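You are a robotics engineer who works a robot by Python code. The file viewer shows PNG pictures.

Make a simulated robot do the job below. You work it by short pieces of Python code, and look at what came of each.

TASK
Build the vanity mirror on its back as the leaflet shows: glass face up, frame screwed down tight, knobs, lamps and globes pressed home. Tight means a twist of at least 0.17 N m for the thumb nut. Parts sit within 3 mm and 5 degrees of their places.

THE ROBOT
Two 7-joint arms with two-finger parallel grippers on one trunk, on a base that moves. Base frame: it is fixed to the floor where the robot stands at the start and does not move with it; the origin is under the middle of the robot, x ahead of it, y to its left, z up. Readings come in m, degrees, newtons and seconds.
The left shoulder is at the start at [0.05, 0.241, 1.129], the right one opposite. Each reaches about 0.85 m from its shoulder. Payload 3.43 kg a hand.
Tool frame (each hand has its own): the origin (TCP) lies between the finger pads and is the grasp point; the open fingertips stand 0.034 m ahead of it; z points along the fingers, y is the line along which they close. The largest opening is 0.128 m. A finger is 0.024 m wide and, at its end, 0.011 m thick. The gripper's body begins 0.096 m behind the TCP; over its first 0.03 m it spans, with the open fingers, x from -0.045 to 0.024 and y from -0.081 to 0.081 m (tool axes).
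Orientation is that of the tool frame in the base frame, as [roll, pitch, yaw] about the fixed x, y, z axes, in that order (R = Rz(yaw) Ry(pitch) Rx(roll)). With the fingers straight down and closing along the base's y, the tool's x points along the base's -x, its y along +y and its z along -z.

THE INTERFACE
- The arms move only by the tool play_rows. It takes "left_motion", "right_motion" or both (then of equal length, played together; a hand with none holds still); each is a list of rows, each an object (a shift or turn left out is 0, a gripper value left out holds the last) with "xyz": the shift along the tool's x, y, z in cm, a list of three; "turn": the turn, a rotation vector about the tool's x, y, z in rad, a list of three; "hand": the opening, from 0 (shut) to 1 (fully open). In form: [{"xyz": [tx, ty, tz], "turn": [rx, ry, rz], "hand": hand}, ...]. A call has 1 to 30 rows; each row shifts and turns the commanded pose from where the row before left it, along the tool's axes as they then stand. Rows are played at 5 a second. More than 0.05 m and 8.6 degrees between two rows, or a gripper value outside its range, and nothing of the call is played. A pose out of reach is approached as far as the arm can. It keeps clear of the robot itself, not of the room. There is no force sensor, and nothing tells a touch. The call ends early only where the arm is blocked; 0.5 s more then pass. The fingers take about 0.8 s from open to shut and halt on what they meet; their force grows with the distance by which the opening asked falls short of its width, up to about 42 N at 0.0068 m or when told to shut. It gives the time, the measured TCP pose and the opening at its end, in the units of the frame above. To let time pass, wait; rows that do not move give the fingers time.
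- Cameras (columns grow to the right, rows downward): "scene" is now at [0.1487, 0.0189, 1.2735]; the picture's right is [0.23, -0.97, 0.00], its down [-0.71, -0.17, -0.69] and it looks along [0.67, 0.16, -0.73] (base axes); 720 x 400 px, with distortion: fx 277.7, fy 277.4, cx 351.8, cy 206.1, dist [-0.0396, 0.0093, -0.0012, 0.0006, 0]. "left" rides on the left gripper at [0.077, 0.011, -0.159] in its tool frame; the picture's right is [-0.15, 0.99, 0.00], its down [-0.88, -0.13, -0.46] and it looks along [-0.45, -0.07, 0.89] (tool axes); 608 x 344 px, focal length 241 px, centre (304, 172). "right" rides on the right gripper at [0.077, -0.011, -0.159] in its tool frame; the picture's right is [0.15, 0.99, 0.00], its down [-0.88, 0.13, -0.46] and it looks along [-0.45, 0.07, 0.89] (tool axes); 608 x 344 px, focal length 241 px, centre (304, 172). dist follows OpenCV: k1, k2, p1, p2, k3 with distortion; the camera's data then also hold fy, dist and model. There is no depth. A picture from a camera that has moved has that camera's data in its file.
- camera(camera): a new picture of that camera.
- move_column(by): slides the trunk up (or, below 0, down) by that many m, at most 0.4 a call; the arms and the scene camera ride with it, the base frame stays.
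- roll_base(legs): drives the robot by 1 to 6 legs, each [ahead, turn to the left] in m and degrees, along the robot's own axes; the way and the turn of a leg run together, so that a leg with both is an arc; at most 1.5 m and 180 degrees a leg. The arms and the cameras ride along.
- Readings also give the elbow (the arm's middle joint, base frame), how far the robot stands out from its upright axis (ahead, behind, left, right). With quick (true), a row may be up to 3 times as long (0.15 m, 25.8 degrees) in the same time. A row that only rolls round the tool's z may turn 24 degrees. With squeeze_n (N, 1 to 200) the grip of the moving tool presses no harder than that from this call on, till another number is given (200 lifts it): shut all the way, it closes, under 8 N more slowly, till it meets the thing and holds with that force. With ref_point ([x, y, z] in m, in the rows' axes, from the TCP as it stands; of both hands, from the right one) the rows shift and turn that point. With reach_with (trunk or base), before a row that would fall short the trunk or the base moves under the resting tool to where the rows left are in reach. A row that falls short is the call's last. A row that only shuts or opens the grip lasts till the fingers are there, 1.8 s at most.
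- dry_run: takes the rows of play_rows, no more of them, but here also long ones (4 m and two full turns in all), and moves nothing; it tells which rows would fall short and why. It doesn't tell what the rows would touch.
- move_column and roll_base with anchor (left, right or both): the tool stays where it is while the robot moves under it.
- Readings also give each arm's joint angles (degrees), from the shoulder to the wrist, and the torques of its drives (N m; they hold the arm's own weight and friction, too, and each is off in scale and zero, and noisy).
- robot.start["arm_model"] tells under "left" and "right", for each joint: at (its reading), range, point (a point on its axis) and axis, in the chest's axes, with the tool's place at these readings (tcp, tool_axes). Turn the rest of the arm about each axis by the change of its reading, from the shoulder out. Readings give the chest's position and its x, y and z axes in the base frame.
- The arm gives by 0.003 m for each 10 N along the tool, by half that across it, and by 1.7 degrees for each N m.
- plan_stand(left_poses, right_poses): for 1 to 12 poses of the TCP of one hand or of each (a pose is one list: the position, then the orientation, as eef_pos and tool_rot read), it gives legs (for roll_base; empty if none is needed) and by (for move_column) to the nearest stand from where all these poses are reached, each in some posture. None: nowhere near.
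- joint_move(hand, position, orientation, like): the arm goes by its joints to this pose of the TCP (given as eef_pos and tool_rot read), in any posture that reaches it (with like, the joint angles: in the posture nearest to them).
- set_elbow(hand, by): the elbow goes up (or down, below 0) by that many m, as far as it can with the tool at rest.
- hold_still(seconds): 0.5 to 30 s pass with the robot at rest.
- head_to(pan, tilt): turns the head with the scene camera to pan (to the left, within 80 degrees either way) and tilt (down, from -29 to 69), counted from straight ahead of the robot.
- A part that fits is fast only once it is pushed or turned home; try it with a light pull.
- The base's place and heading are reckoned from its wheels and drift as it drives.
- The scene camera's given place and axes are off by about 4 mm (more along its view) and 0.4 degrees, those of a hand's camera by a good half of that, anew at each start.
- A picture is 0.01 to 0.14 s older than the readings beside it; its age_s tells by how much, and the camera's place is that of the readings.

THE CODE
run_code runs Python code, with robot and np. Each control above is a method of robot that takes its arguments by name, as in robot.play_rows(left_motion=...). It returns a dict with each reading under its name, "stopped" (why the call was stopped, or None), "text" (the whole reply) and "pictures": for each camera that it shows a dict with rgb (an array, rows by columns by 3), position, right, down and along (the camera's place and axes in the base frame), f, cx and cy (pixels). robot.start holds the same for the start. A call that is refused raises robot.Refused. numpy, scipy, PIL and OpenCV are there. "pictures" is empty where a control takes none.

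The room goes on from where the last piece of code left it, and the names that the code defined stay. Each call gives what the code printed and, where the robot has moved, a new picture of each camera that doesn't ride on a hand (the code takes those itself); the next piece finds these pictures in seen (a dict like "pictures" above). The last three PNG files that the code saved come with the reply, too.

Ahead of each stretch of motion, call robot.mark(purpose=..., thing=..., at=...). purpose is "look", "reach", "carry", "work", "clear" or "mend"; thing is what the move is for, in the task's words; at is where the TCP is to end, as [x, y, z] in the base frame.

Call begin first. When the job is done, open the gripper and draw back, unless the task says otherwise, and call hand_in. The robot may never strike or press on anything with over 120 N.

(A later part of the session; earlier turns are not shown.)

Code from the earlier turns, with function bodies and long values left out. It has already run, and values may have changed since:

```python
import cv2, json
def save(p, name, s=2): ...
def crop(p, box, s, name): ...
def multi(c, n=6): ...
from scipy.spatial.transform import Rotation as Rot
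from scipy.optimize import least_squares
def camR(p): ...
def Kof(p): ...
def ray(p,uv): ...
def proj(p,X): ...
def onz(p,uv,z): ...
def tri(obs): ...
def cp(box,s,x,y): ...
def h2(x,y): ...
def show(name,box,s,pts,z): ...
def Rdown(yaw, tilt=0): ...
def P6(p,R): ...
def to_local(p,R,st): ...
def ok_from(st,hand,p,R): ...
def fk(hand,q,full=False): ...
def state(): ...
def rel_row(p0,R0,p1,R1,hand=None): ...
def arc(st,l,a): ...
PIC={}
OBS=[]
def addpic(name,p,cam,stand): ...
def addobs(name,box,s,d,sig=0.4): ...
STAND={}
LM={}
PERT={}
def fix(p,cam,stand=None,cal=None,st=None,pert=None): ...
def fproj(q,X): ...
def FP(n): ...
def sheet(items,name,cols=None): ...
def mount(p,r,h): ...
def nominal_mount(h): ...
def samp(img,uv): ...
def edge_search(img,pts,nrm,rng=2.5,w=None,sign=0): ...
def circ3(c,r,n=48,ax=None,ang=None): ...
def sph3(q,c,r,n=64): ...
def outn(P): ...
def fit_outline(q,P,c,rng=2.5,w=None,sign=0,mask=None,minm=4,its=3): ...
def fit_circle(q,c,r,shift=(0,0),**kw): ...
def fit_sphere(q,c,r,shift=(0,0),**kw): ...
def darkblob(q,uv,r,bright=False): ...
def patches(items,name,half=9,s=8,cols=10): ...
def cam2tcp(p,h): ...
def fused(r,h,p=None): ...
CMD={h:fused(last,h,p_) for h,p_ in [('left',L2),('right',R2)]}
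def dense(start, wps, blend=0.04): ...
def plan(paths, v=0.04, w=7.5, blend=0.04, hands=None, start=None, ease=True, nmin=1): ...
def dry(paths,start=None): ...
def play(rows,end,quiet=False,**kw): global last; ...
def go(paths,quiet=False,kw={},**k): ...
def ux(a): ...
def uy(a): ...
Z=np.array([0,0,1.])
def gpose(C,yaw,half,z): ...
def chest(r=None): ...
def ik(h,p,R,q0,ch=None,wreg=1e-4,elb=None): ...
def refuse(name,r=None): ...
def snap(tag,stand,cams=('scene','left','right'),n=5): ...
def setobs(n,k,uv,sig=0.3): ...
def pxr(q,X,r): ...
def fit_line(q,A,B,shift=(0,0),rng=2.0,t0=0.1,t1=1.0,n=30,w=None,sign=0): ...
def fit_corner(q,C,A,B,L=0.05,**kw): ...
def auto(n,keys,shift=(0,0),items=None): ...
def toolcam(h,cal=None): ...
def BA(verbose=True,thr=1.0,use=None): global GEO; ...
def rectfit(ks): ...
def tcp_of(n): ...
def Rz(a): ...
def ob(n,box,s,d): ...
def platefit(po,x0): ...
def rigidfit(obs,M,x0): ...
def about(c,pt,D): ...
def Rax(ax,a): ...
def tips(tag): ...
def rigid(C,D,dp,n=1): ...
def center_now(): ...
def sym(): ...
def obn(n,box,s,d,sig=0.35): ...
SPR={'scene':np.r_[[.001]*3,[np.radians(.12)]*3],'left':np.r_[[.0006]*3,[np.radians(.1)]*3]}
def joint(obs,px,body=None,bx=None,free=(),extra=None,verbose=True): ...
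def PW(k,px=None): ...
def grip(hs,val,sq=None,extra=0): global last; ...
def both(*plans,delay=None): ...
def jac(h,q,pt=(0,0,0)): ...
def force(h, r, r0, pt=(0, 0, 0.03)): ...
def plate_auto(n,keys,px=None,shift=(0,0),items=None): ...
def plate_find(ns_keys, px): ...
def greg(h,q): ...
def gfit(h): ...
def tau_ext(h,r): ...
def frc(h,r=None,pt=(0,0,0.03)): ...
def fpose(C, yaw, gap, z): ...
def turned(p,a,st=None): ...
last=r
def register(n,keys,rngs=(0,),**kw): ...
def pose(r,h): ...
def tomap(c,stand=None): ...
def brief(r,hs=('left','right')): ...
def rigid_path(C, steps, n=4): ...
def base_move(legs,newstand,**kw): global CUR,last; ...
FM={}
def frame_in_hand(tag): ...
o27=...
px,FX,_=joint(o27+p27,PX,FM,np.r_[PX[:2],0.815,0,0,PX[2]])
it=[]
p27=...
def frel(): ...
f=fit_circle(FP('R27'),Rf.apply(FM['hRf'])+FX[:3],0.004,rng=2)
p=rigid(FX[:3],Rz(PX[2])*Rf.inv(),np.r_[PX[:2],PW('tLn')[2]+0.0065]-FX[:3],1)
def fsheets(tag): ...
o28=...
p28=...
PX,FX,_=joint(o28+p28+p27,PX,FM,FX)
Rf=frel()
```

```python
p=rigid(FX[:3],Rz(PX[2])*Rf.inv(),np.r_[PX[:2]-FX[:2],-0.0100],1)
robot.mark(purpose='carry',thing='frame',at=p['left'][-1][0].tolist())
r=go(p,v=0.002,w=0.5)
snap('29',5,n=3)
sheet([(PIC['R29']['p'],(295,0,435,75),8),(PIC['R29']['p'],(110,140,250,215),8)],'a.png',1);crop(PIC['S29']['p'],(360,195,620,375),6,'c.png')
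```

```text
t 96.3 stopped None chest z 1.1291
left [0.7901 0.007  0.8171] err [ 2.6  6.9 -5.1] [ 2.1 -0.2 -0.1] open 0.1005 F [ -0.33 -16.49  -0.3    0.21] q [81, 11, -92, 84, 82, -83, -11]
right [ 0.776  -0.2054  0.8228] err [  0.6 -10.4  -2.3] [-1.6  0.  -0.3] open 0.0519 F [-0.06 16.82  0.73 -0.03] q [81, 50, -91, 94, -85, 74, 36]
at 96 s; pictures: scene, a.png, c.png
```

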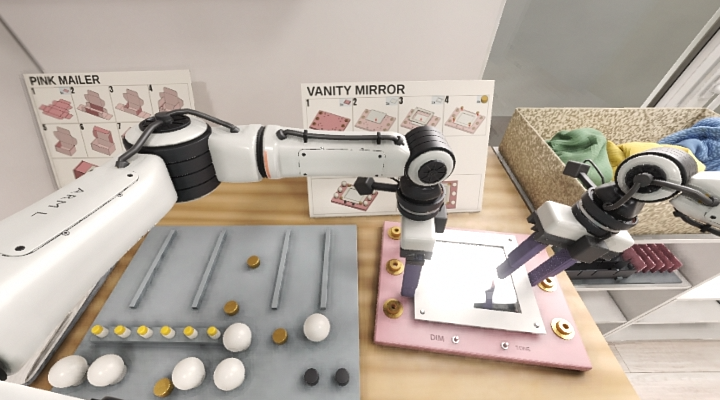

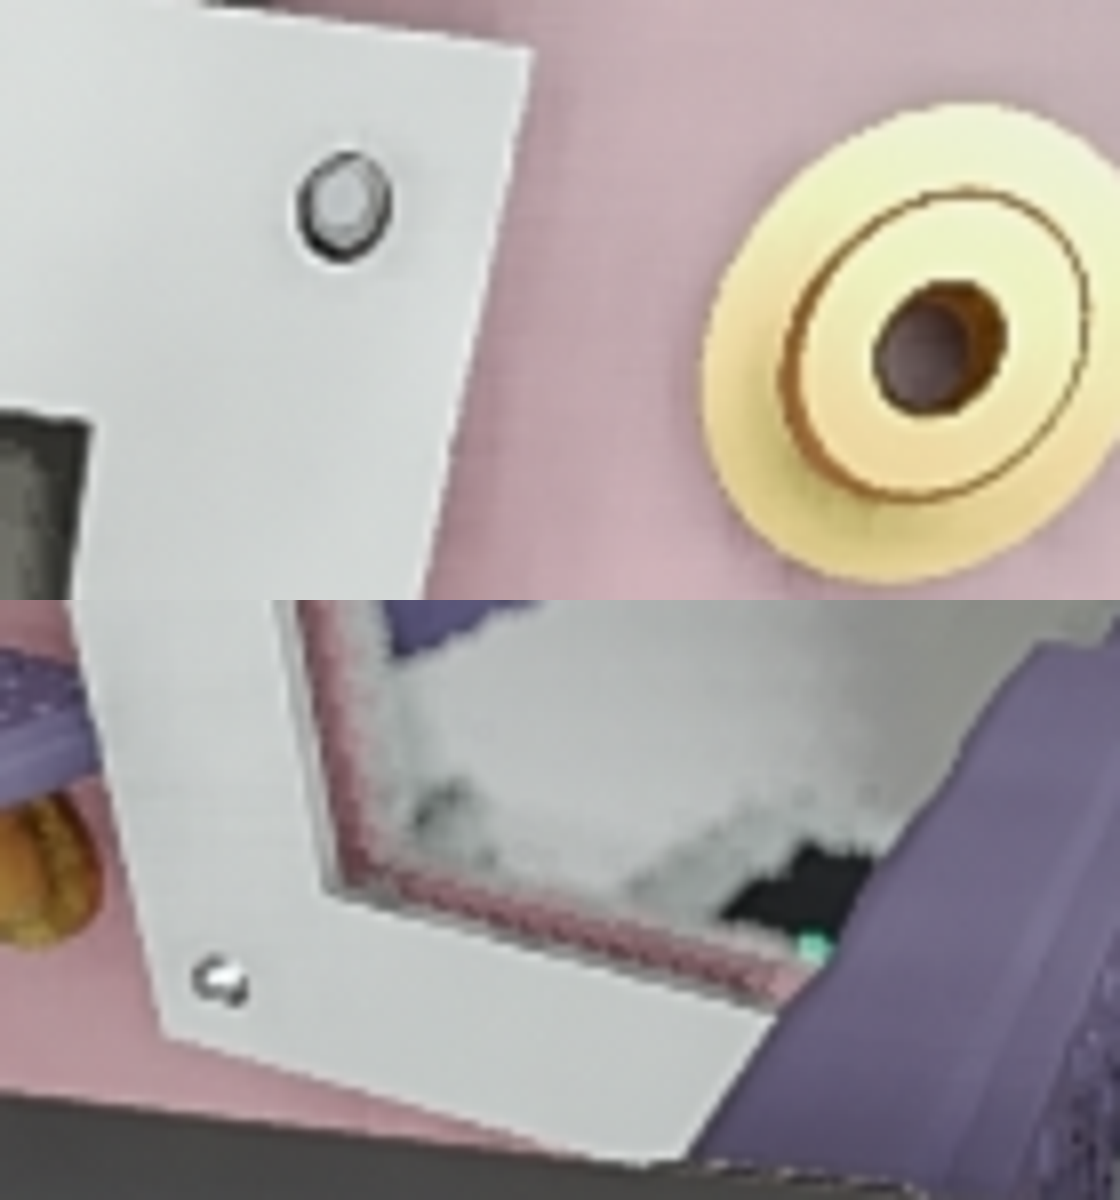

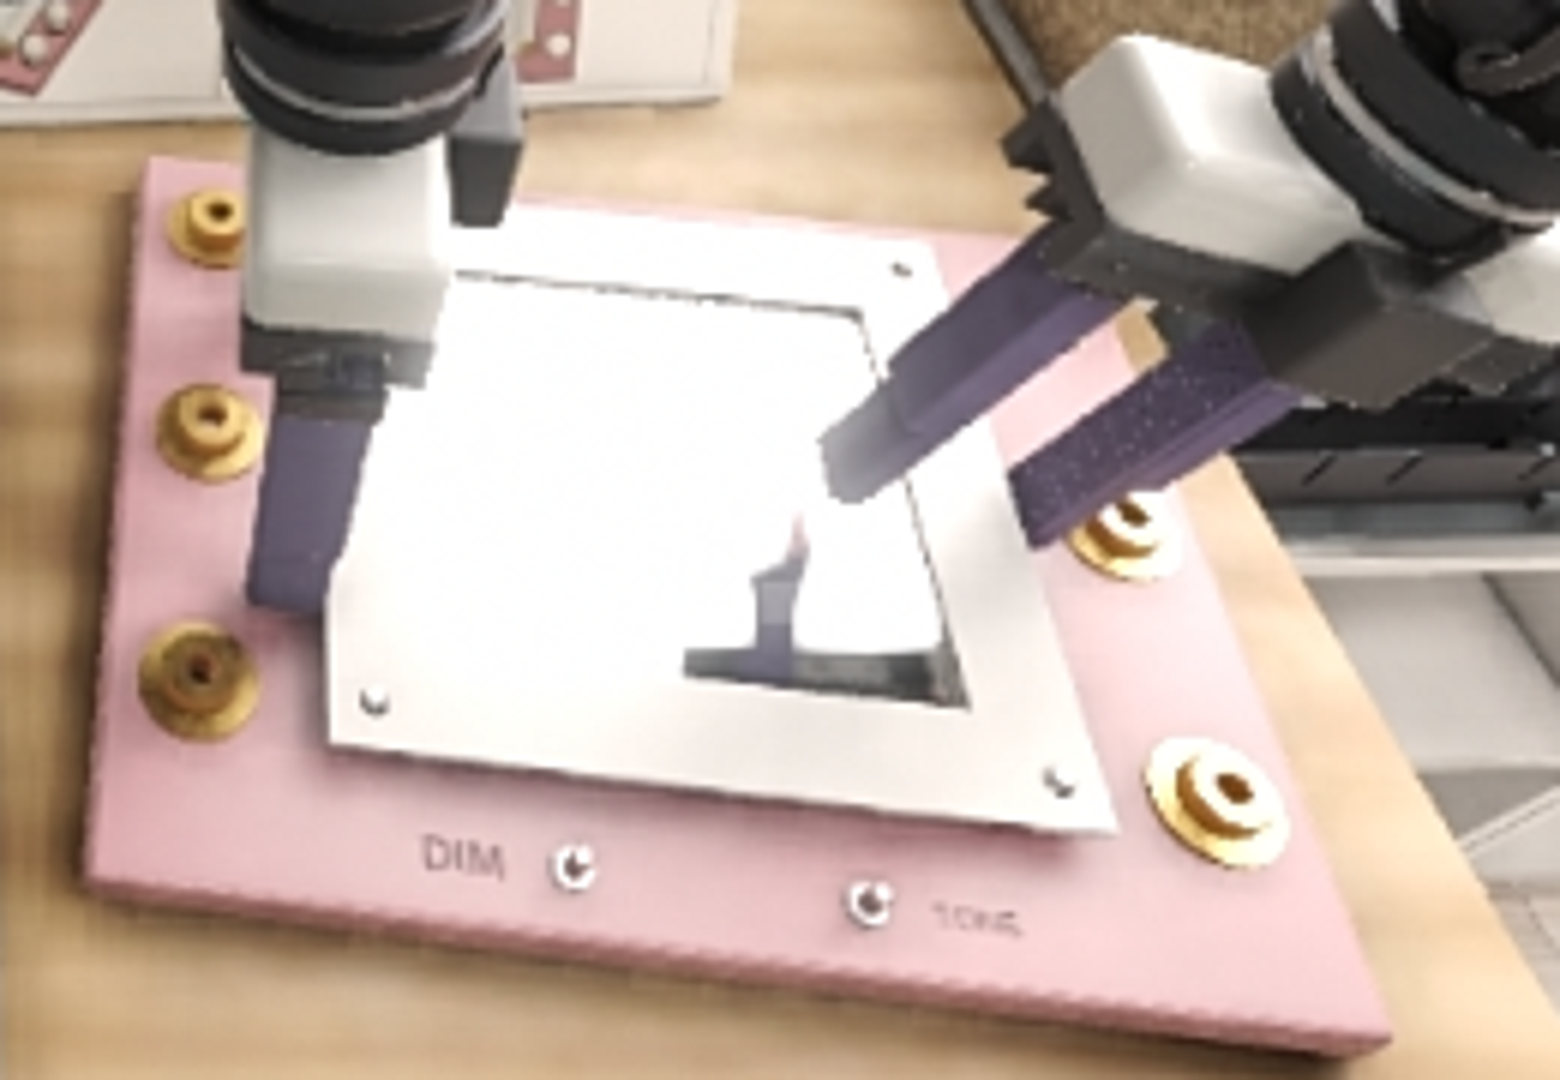

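```python
e_,n_=ux(PX[2]),uy(PX[2]);p={}
for h,d,rt,s_ in [('left',np.array([0.002,0.0072,-0.003]),2.0,1),('right',np.array([0.0005,-0.0105,-0.0015]),-1.6,-1)]:
    c=CMD[h];b=(c[0]+d,Rax(e_,rt)*c[1]);p[h]=[b,(b[0]+s_*0.003*n_+[0,0,0.001],b[1])]
robot.mark(purpose='clear',thing='frame',at=p['left'][-1][0].tolist())
r=go(p,v=[0.002,0.002],w=0.6,blend=0)
snap('30',5,n=3)
sheet([(PIC['R30']['p'],(295,0,435,75),8),(PIC['R30']['p'],(110,140,250,215),8)],'a.png',1);crop(PIC['S30']['p'],(360,195,620,375),6,'c.png')
```

```text
t 98.3 stopped None chest z 1.1291
left [0.7903 0.0093 0.8185] err [ 0.6 -1.  -1.7] [0.2 0.  0.3] open 0.1005 F [ 0.11 -0.02 -0.76  0.02] q [81, 12, -92, 84, 82, -83, -11]
right [ 0.7759 -0.2084  0.8232] err [ 0.   0.1 -1.4] [ 0.2 -0.2 -0.2] open 0.0497 F [-0.08 -0.32  0.33  0.01] q [81, 51, -91, 94, -85, 74, 36]
at 98 s; pictures: scene, a.png, c.png
```

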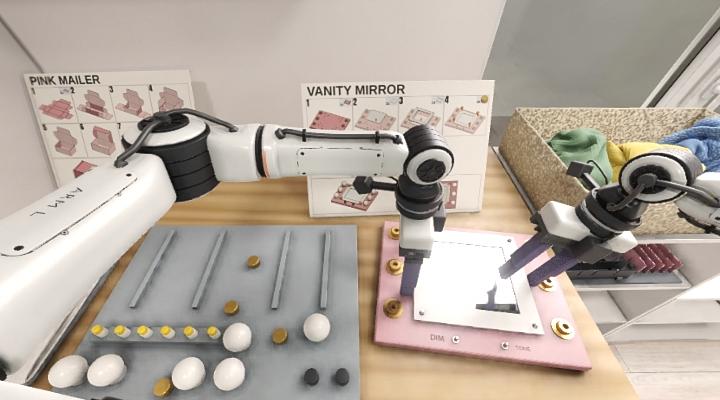

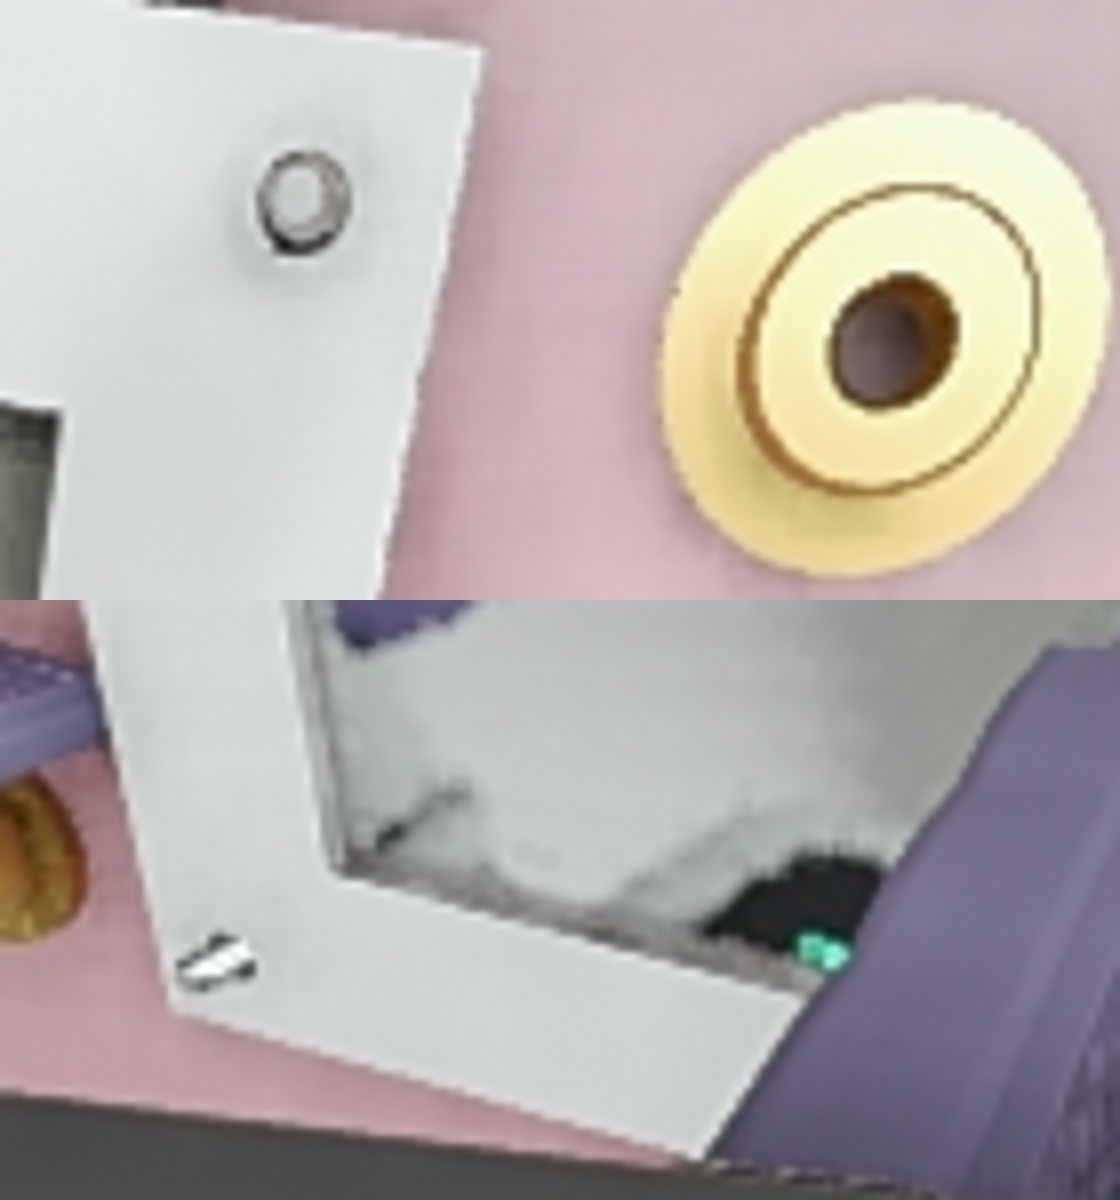

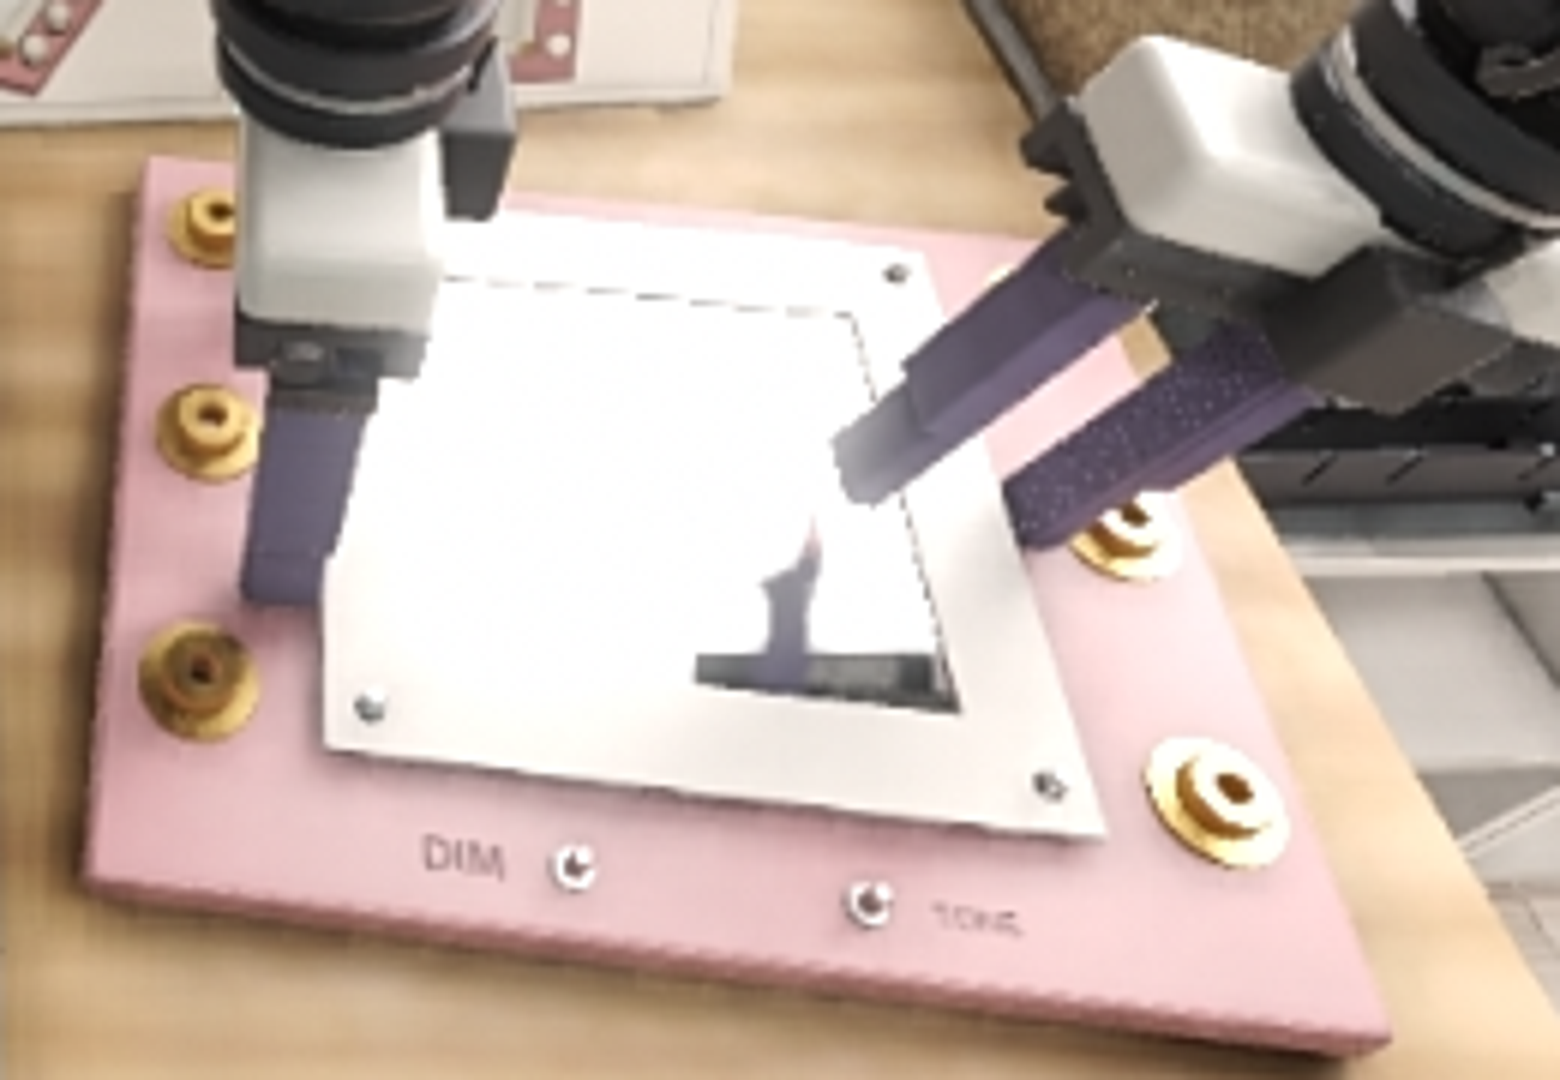

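```python
def reg(stand,names):
    o=[x for x in OBS if x[0] in names]
    def f(x):
        out=[]
        for i,n in enumerate(names):
            q=fix(PIC[n]['p'],PIC[n]['cam'],None,st=x[:3],pert=x[3+6*i:9+6*i]);oo=[a for a in o if a[0]==n]
            if oo: out.append(((fproj(q,[LM[a[1]] for a in oo])-[a[2] for a in oo])/np.array([a[3] for a in oo])[:,None]).ravel())
            out.append(x[3+6*i:9+6*i]/SPR[PIC[n]['cam']])
        return np.concatenate(out)
    s=least_squares(f,np.r_[STAND[stand],np.zeros(6*len(names))],x_scale=1e-3,loss='soft_l1',f_scale=2);STAND[stand]=s.x[:3]
    for i,n in enumerate(names): PERT[n]=s.x[3+6*i:9+6*i]
    print('stand',stand,s.x[:2]*1e3,np.degrees(s.x[2]),'cost',round(s.cost,1),len(o))
old=STAND[5].copy()
for n in ['S27','S28','S29','S30']: auto(n,['b1','b2','b3','b4','b5','b6','mRf'],shift=(0,0))
auto('L27',['mRn'],shift=(0,0));reg(5,['S27','S28','S29','S30','L27'])
o30=(obn('R30',(295,0),8,dict(fRf=(483,48),iRf=(65,410),tRf=(297,198)),0.3)+obn('R30',(110,140),8,dict(fLn=(171,1011-600),iLn=(334,872-600)))
     +obn('S30',(360,195),6,dict(fLn=(324,746),fRn=(1107,837),iRn=(963,714),iRf=(853,313),wL=(574,866),wR=(870,902))))
p30=plate_auto('S30',['sLn','sLm','sLf','sRn'])+plate_auto('L30',['sLn','sLm','sLf'])+plate_auto('R30',['sRm','sRf'])
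PX,FX,_=joint(o30+p30+p28+p27,PX,FM,FX);Rf=frel()
for h in CMD: CMD[h]=tcp_of(h[0].upper()+'30')
q0=np.array(last['left_joint angles'])
for k,y in [('n2',0),('n2',30),('n1',0),('n1',30)]:
    q,e=ik('left',LM[k]+[0,0,0.024],Rdown(y),np.r_[q0[:6],60]);print(k,y,q.round(0),round(e,4))
for k in ['tLn','tLf']:
    q,e=ik('left',PW(k)+[0,0,0.036],Rdown(60),np.r_[q0[:6],140]);print(k,q.round(0),round(e,4))
```

```text
stand 5 [ 0.0112 -0.6576] -0.0819434582543729 cost 0.9 29
plate [ 0.7818 -0.1156 -3.8026  0.0012] rms 0.22 [('S30', 'sLn', [0.3, -0.8])]
frame [ 0.782  -0.115   0.7879  0.0586  0.3163 -3.7348] rel [  0.12   0.64 786.67] 0.07
{'Ln': [0.0, 0.5, -7.1], 'Lf': [0.1, 0.7, -8.1], 'Rn': [0.3, 0.5, -7.3], 'Rf': [0.3, 0.7, -8.3]}
n2 0 [ 76.  76. -96. 135.  74. -79.  70.] 0.0
n2 30 [ 75.  76. -95. 135.  74. -79. 100.] 0.0
n1 0 [ 79.  64. -94. 113.  80. -79.  60.] 0.0
n1 30 [ 78.  64. -92. 113.  80. -80.  90.] 0.0
tLn [ 82.   6. -93.  97.  81. -88. 161.] 0.0
tLf [ 83.  -4. -90.  49.  85. -86. 123.] 0.0
at 98 s; pictures: none, as the robot has not moved
```

```python
ZM=0.7665  # mat top
pl=[(CMD['left'][0]+[0,0.002,0.06],Rdown(PX[2]-90)),(np.r_[LM['n2'][:2],0.885],Rdown(0)),(np.r_[LM['n2'][:2],0.832],Rdown(0))]
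pr=[(CMD['right'][0]+[0,-0.004,0.035],CMD['right'][1]),(np.array([0.74,-0.27,0.87]),Rax(e_,24)*Rdown(PX[2]+180))]
print(dry({'left':pl}),dry({'right':pr}))
robot.mark(purpose='reach',thing='thumb nut',at=pl[-1][0].tolist())
r=play(*both(plan({'left':pl},v=[0.025,0.045,0.02],blend=0.03,hands={'left':(0.04/0.128,1.1,1.5)}),plan({'right':pr},v=0.02,blend=0.02)))
snap('31',5,n=4)
crop(PIC['L31']['p'],(230,80,380,200),9,'a.png');save(PIC['R31']['p'],'c.png')
```

```text
every row is in reach every row is in reach
t 102.5 stopped None chest z 1.1259
left [0.6867 0.3307 0.8322] err [-0.3  0.   0.2] [ 0.2 -0.3 -0.2] open 0.0406 F [ 0.08 -0.21  0.01  0.02] q [80, 77, -93, 136, 79, -83, 69]
right [ 0.7405 -0.2695  0.8687] err [ 0.5  0.5 -1.3] [0.  0.2 0. ] open 0.0497 F [ 0.07  0.07 -0.37  0.04] q [83, 65, -88, 94, -70, 77, 20]
at 102 s; pictures: scene, a.png, c.png
```

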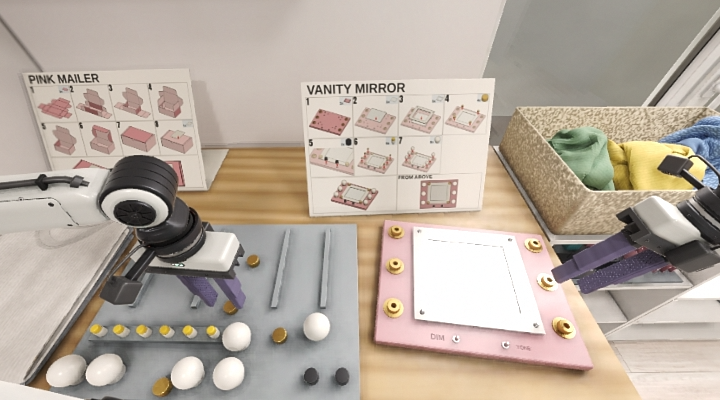

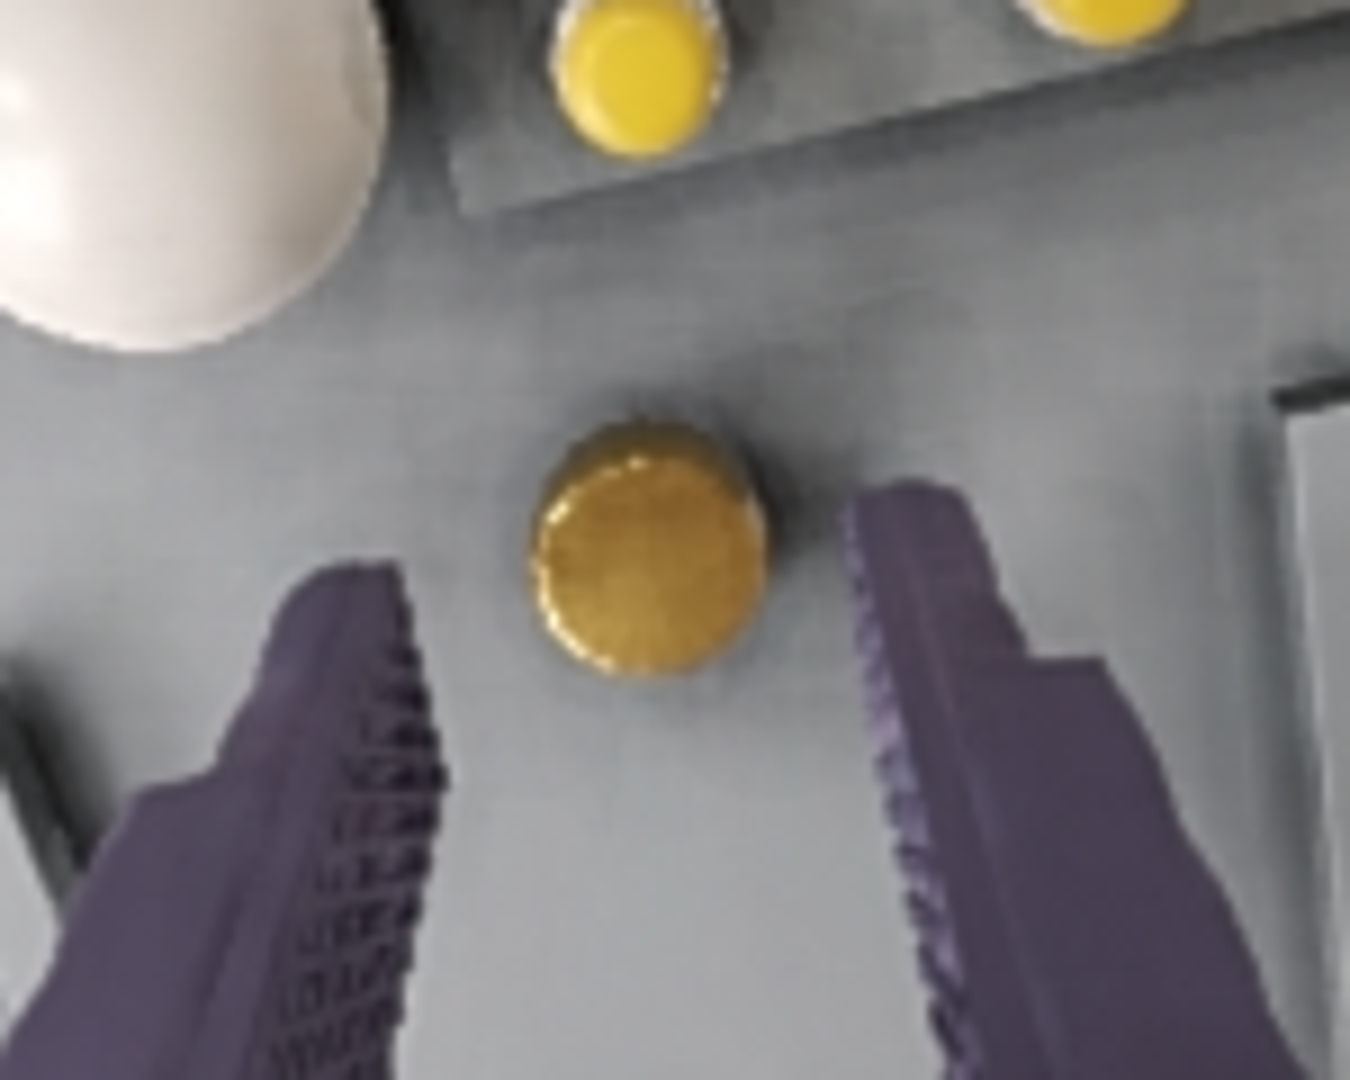

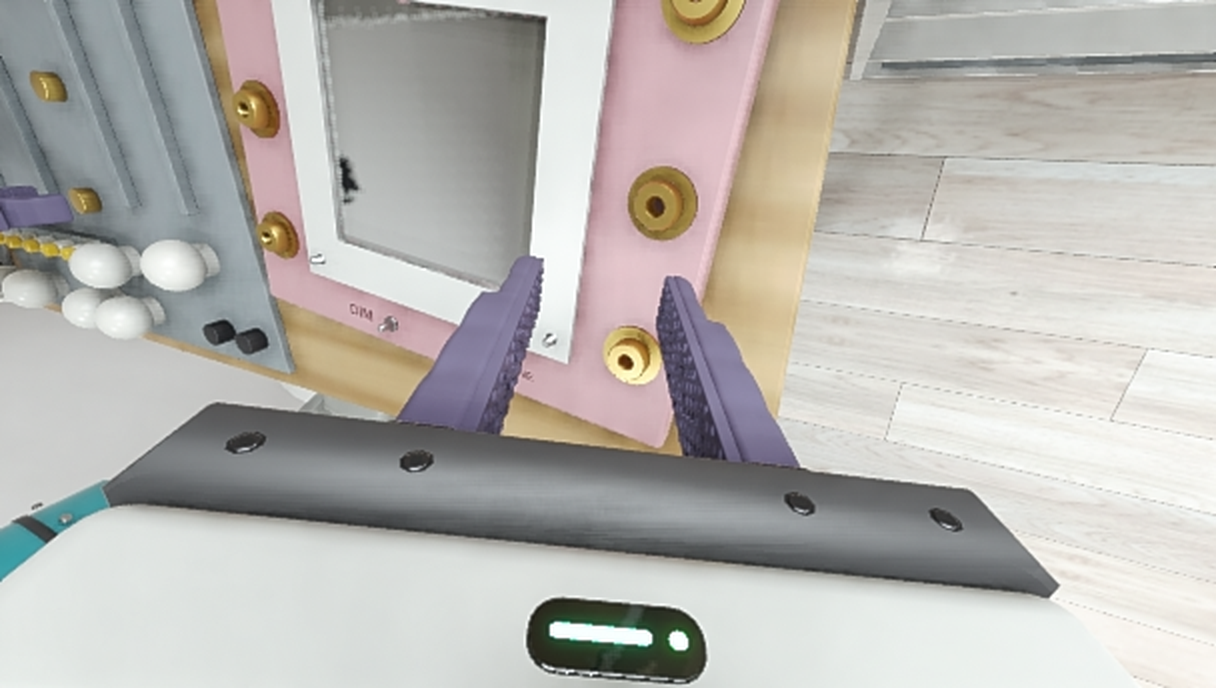

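```python
def purple(rgb):
    a=rgb.astype(int);m=(a[...,2]>a[...,0]+3)&(a[...,2]>a[...,1]+9)&(a[...,0]>a[...,1]-1)
    return cv2.dilate(m.astype(np.uint8),np.ones((3,3),np.uint8))>0
def hull_of(q,base,prof,ax=None):
    a=Z if ax is None else np.array(ax)
    P=fproj(q,np.vstack([circ3(np.array(base)+a*z,r,48,ax) for r,z in prof]))
    return cv2.convexHull(P.astype(np.float32)).reshape(-1,2).astype(float)
def resample(H,n=72):
    H=np.vstack([H,H[:1]]);s=np.r_[0,np.cumsum(np.linalg.norm(np.diff(H,axis=0),axis=1))];t=np.linspace(0,s[-1],n,endpoint=False)
    return np.c_[np.interp(t,s,H[:,0]),np.interp(t,s,H[:,1])]
def sdist(H,E):
    A=H;B=np.roll(H,-1,0);T=B-A;L=np.linalg.norm(T,axis=1);k=L>1e-6;N=np.c_[T[:,1],-T[:,0]][k]/L[k,None];A=A[k]
    if ((A-H.mean(0))*N).sum()<0: N=-N
    return ((E[:,None,:]-A[None])*N[None]).sum(2).max(1)
def fit_rev(qs,model,x0,w,sign,prior=None,rng=2.5,minm=3,its=3,ax=None,keep=None):
    # model(x)->(base,prof); qs list of cameras
    x=np.array(x0,float);masks=[purple(q['rgb']) for q in qs]
    for it in range(its):
        Es=[]
        for q,mk in zip(qs,masks):
            P=resample(hull_of(q,*model(x),ax));N=outn(P)
            d,m=edge_search(q['rgb'],P,N,rng if it==0 else 1.6,w,sign);E=P+N*d[:,None];ok=m>minm
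            for o in (-1.0,0,2.0):
                u=np.round(E+N*o).astype(int);ins=(u[:,0]>0)&(u[:,1]>0)&(u[:,0]<mk.shape[1]-1)&(u[:,1]<mk.shape[0]-1)
                ok&=ins&~mk[np.clip(u[:,1],0,mk.shape[0]-1),np.clip(u[:,0],0,mk.shape[1]-1)]
            if keep: ok&=keep(q,P,N)
            Es.append(E[ok])
        def f(x):
            out=[sdist(hull_of(q,*model(x),ax),E)/0.5 for q,E in zip(qs,Es) if len(E)]
            if prior is not None: out.append((x-np.array(x0))/prior)
            return np.concatenate(out)
        s=least_squares(f,x,x_scale=1e-3,diff_step=None,loss='cauchy',f_scale=1.0,jac=lambda x:np.array([(f(x+2e-5*e)-f(x-2e-5*e))/4e-5 for e in np.eye(len(x))]).T);x=s.x
    items=[]
    for q,E in zip(qs,Es):
        H=resample(hull_of(q,*model(x),ax));items.append((q,'',H.mean(0),[(H,'lime')]+([(E,'red')] if len(E)>1 else [])))
    return x,items,(sum(len(E) for E in Es),float(np.median(np.abs(s.fun))*0.5))
WG=[1,0.3,-1.3]
it=[];auto('L31',['b2','b4','b3'],items=it);reg(5,['S27','S28','S29','S30','L27','L31'])
qs=[FP(n) for n in ['L31','L4','R22','L17','L3']]
mod=lambda x:([x[0],x[1],x[4]],[(x[2],0),(x[2],x[3]-0.001),(x[2]-0.001,x[3])])
x,items,info=fit_rev(qs,mod,[*LM['n2'][:2],0.0115,0.0125,ZM],WG,-1,prior=[.005,.005,.005,.005,.003]);print(x,info);patches(items,'a.png',half=22,s=7,cols=5)
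qs=[FP(n) for n in ['L5','L4','R23','R24','R22']]
x,items,info=fit_rev(qs,mod,[*LM['n1'][:2],0.0115,0.0125,ZM],WG,-1,prior=[.005,.005,.005,.005,.003]);print(x,info);patches(items,'b.png',half=22,s=7,cols=5)
```

```text
stand 5 [ 0.2089 -1.1141] -0.10738848233909142 cost 2.5 32
[0.6873 0.3308 0.0115 0.0128 0.7703] (357, 0.33264298367460476)
[0.7875 0.3203 0.0118 0.0026 0.7806] (345, 0.25054313487700874)
at 102 s; pictures: a.png, b.png
```

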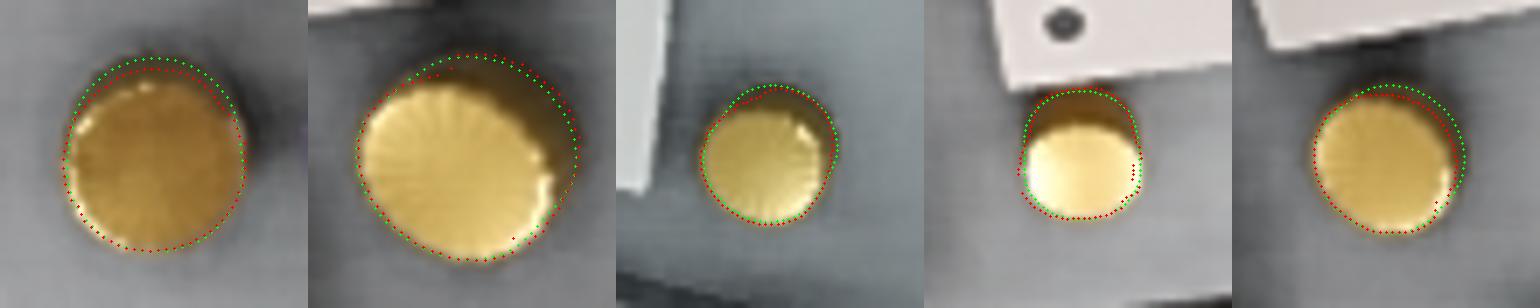

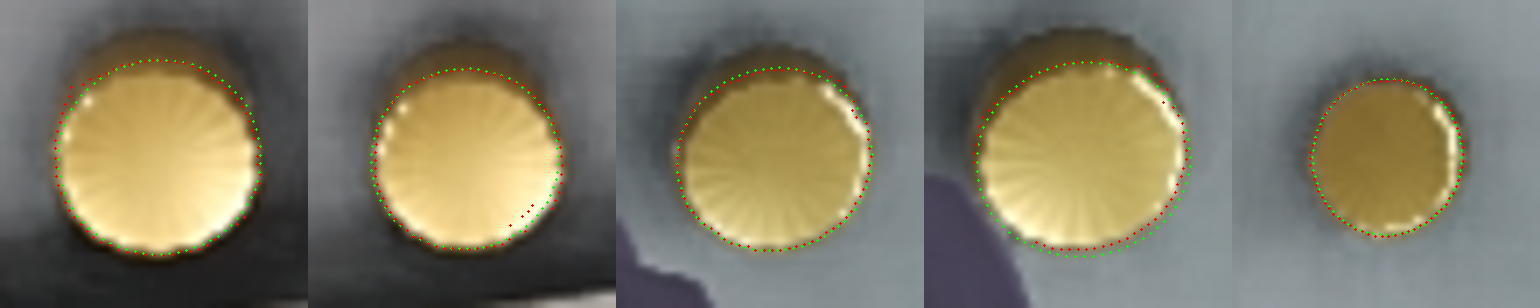

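```python
save(PIC['S31']['p'],'a.png',2);save(PIC['L31']['p'],'b.png',2);save(PIC['R31']['p'],'c.png',2)
print(tcp_of('L31'), LM['n2'])
```

```text
(array([0.6879, 0.3297, 0.8324]), Rotation.from_matrix(array([[-1.    ,  0.0043,  0.0069],
                            [ 0.0043,  1.    ,  0.0021],
                            [-0.0069,  0.0022, -1.    ]]))) [0.6871 0.3306 0.7803]
at 102 s; pictures: a.png, b.png, c.png
```

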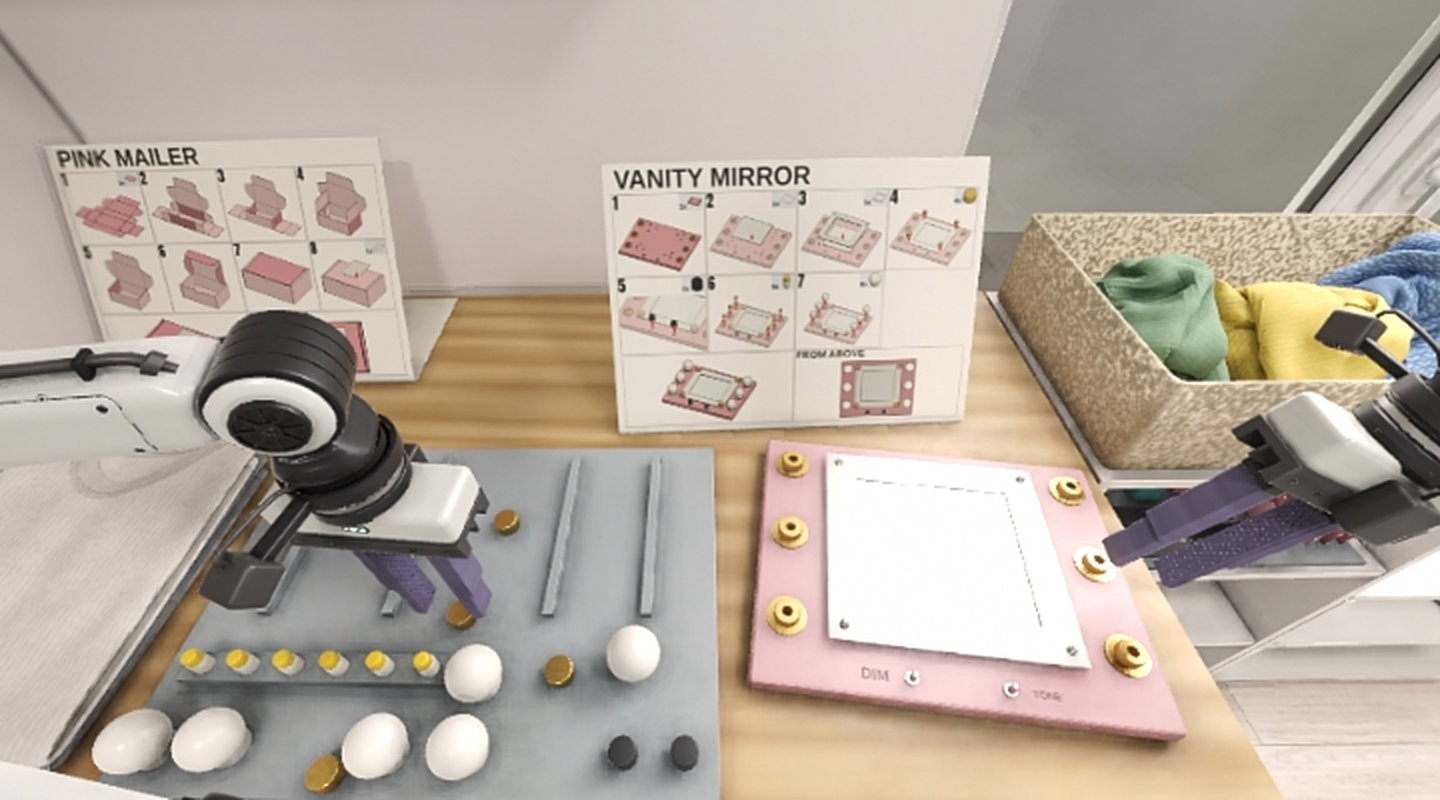

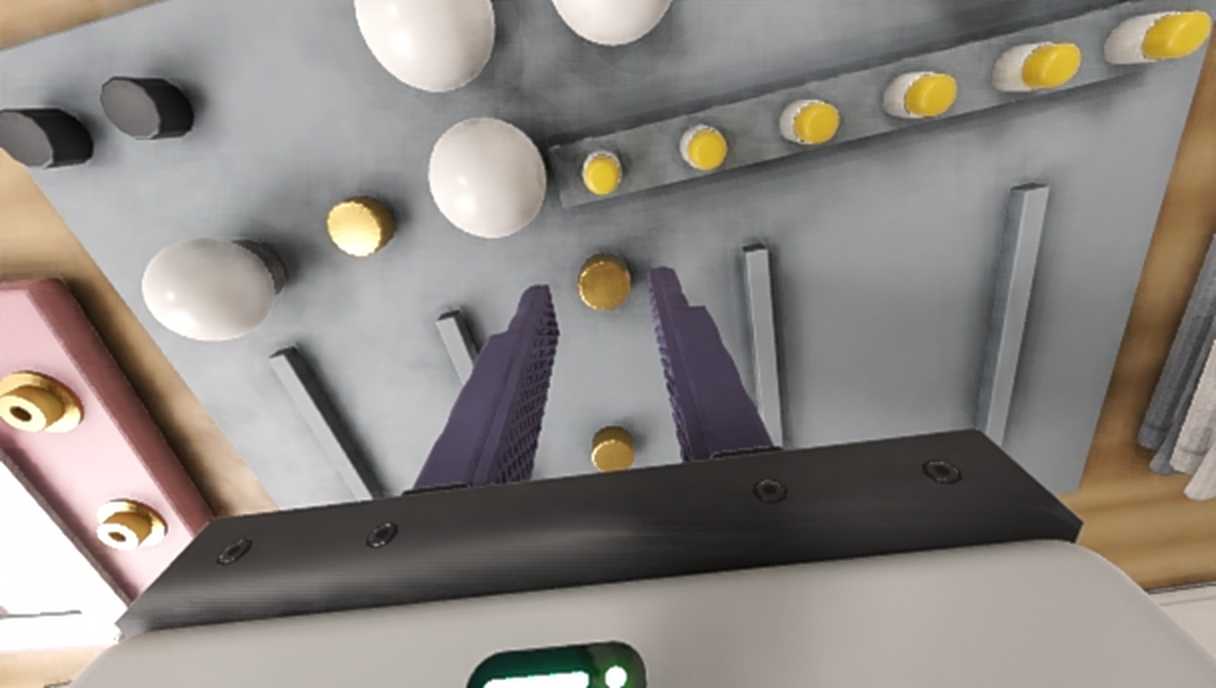

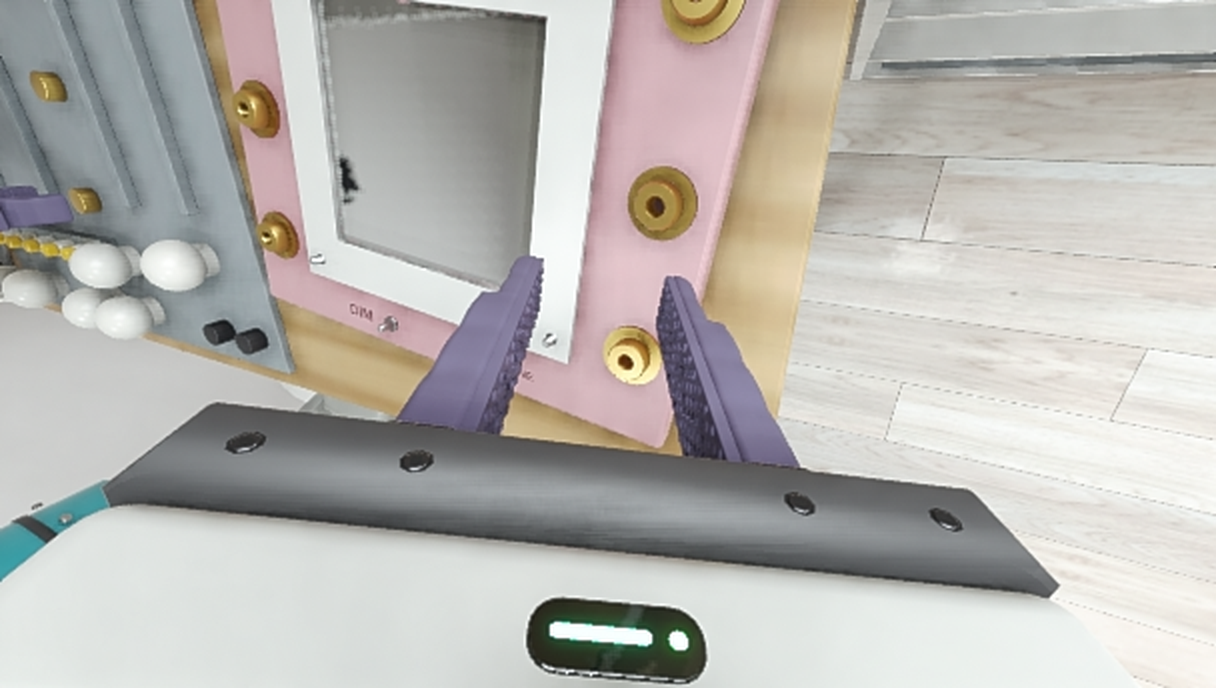

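```python
def drawcyl(q,c,r,z0,z1):
    return [(fproj(q,circ3(np.r_[c[:2],z0],r)),'cyan'),(fproj(q,circ3(np.r_[c[:2],z1],r)),'lime')]
items=[]
for n in ['R31','S31','L31']:
    q=FP(n)
    for k in ['n1','n2','n3']:
        uv=fproj(q,LM[k])[0]
        items.append((q,n+k,uv,drawcyl(q,LM[k],0.0117,0.7665,0.7825)))
print(LM['n1'],LM['n2'],LM['n3'],LM['n4'])
patches(items,'a.png')
```

```text
[0.7875 0.3199 0.7803] [0.6871 0.3306 0.7803] [0.6447 0.228  0.7803] [0.5537 0.3917 0.7803]
at 102 s; pictures: a.png
```

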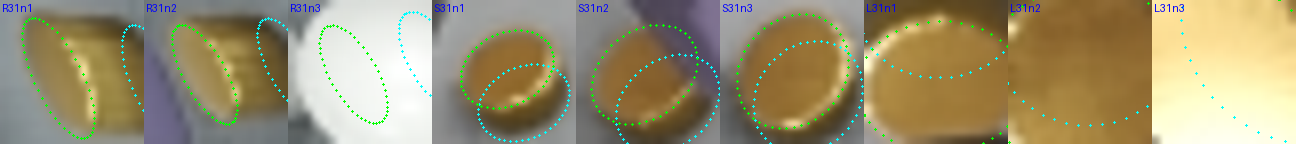

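```python
items=[]
for n,k in [('R31','n1'),('R31','n2'),('S31','n1'),('S31','n3'),('L31','n2'),('L31','n3')]:
    q=FP(n);c=LM[k];uv=fproj(q,np.r_[c[:2],0.775])[0]
    items.append((q,n+k,uv,drawcyl(q,c,0.0117,0.7665,0.7825)))
patches(items,'a.png',half=20,s=11,cols=3)
```

```text
at 102 s; pictures: a.png
```

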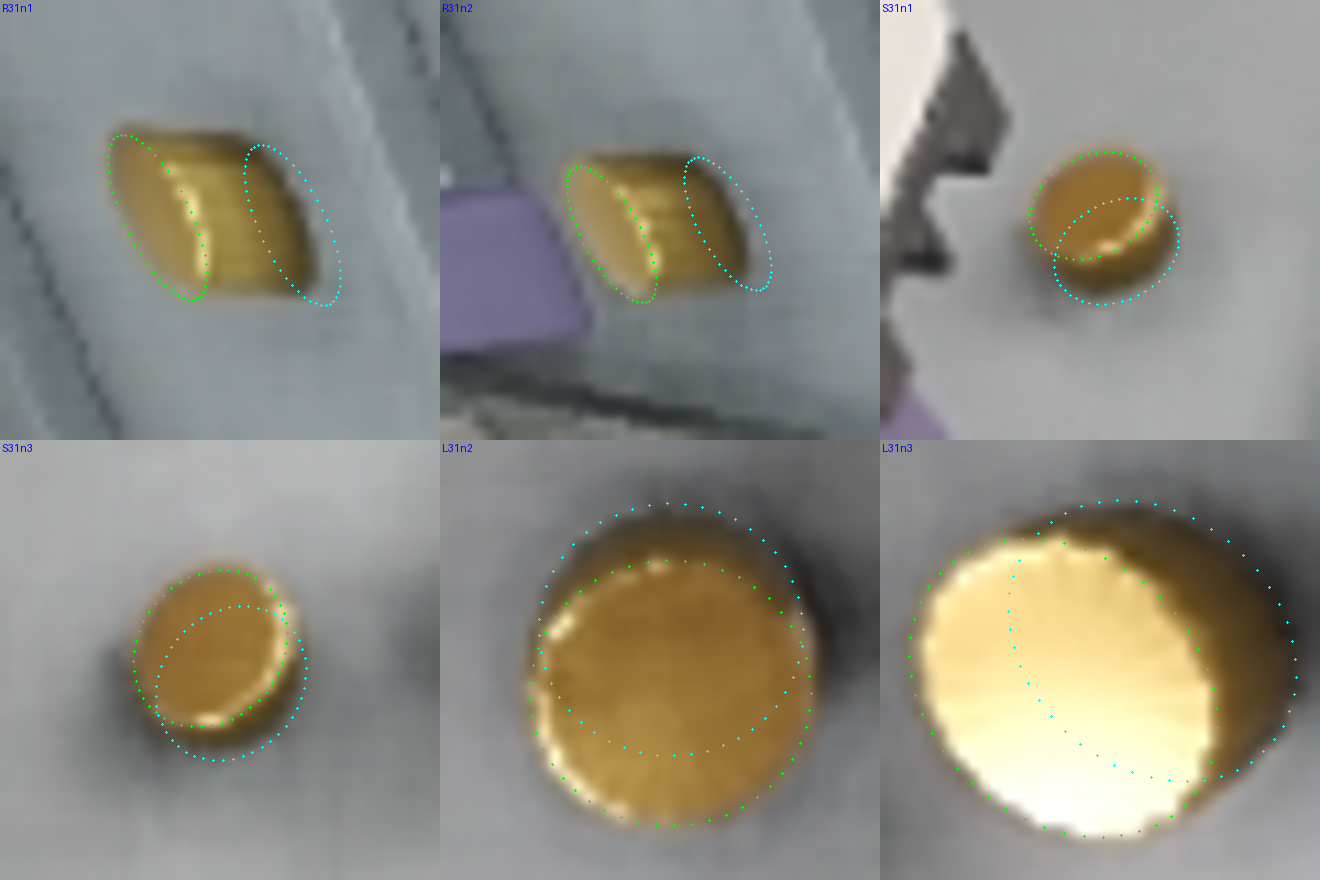

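```python
q=FP('L31')
f=fit_circle(q,np.r_[LM['n2'][:2],0.7825],0.0117,rng=2.0,w=WG,sign=-1)
c=onz(q,f['uv'],0.7825);print(c,f['s'],f['inl'])
CMD['left']=tcp_of('L31')
tgt=np.array([0.6871,0.3306,0.8055])
robot.mark(purpose='reach',thing='thumb nut',at=tgt.tolist())
go({'left':[(tgt,Rdown(0))]},v=0.012)
r=grip(['left'],0.0,sq=200);brief(r,('left',))
snap('32',5)
print(tcp_of('L32'))
save(PIC['L32']['p'],'b.png',2)
```

```text
[0.6866 0.3307 0.7825] 1.0196378509391977 1.0
t 103.5 stopped None chest z 1.1259
left [0.6868 0.33   0.8065] err [-0.3 -0.6  1. ] [0.1 0.1 0.3] open 0.0406 F [ 0.06 -0.07  0.1   0.02] q [76, 76, -95, 135, 75, -80, 70]
t 104.3 stopped None chest z 1.1259
left [0.6868 0.33   0.8065] err [-0.3 -0.6  1. ] [0.1 0.1 0.3] open 0.0223 F [-0.14 -0.12  0.3  -0.01] q [76, 76, -95, 135, 75, -80, 70]
(array([0.6864, 0.3304, 0.8061]), Rotation.from_matrix(array([[-1.    , -0.0047, -0.002 ],
                            [-0.0047,  1.    ,  0.002 ],
                            [ 0.002 ,  0.002 , -1.    ]])))
at 104 s; pictures: scene, b.png
```

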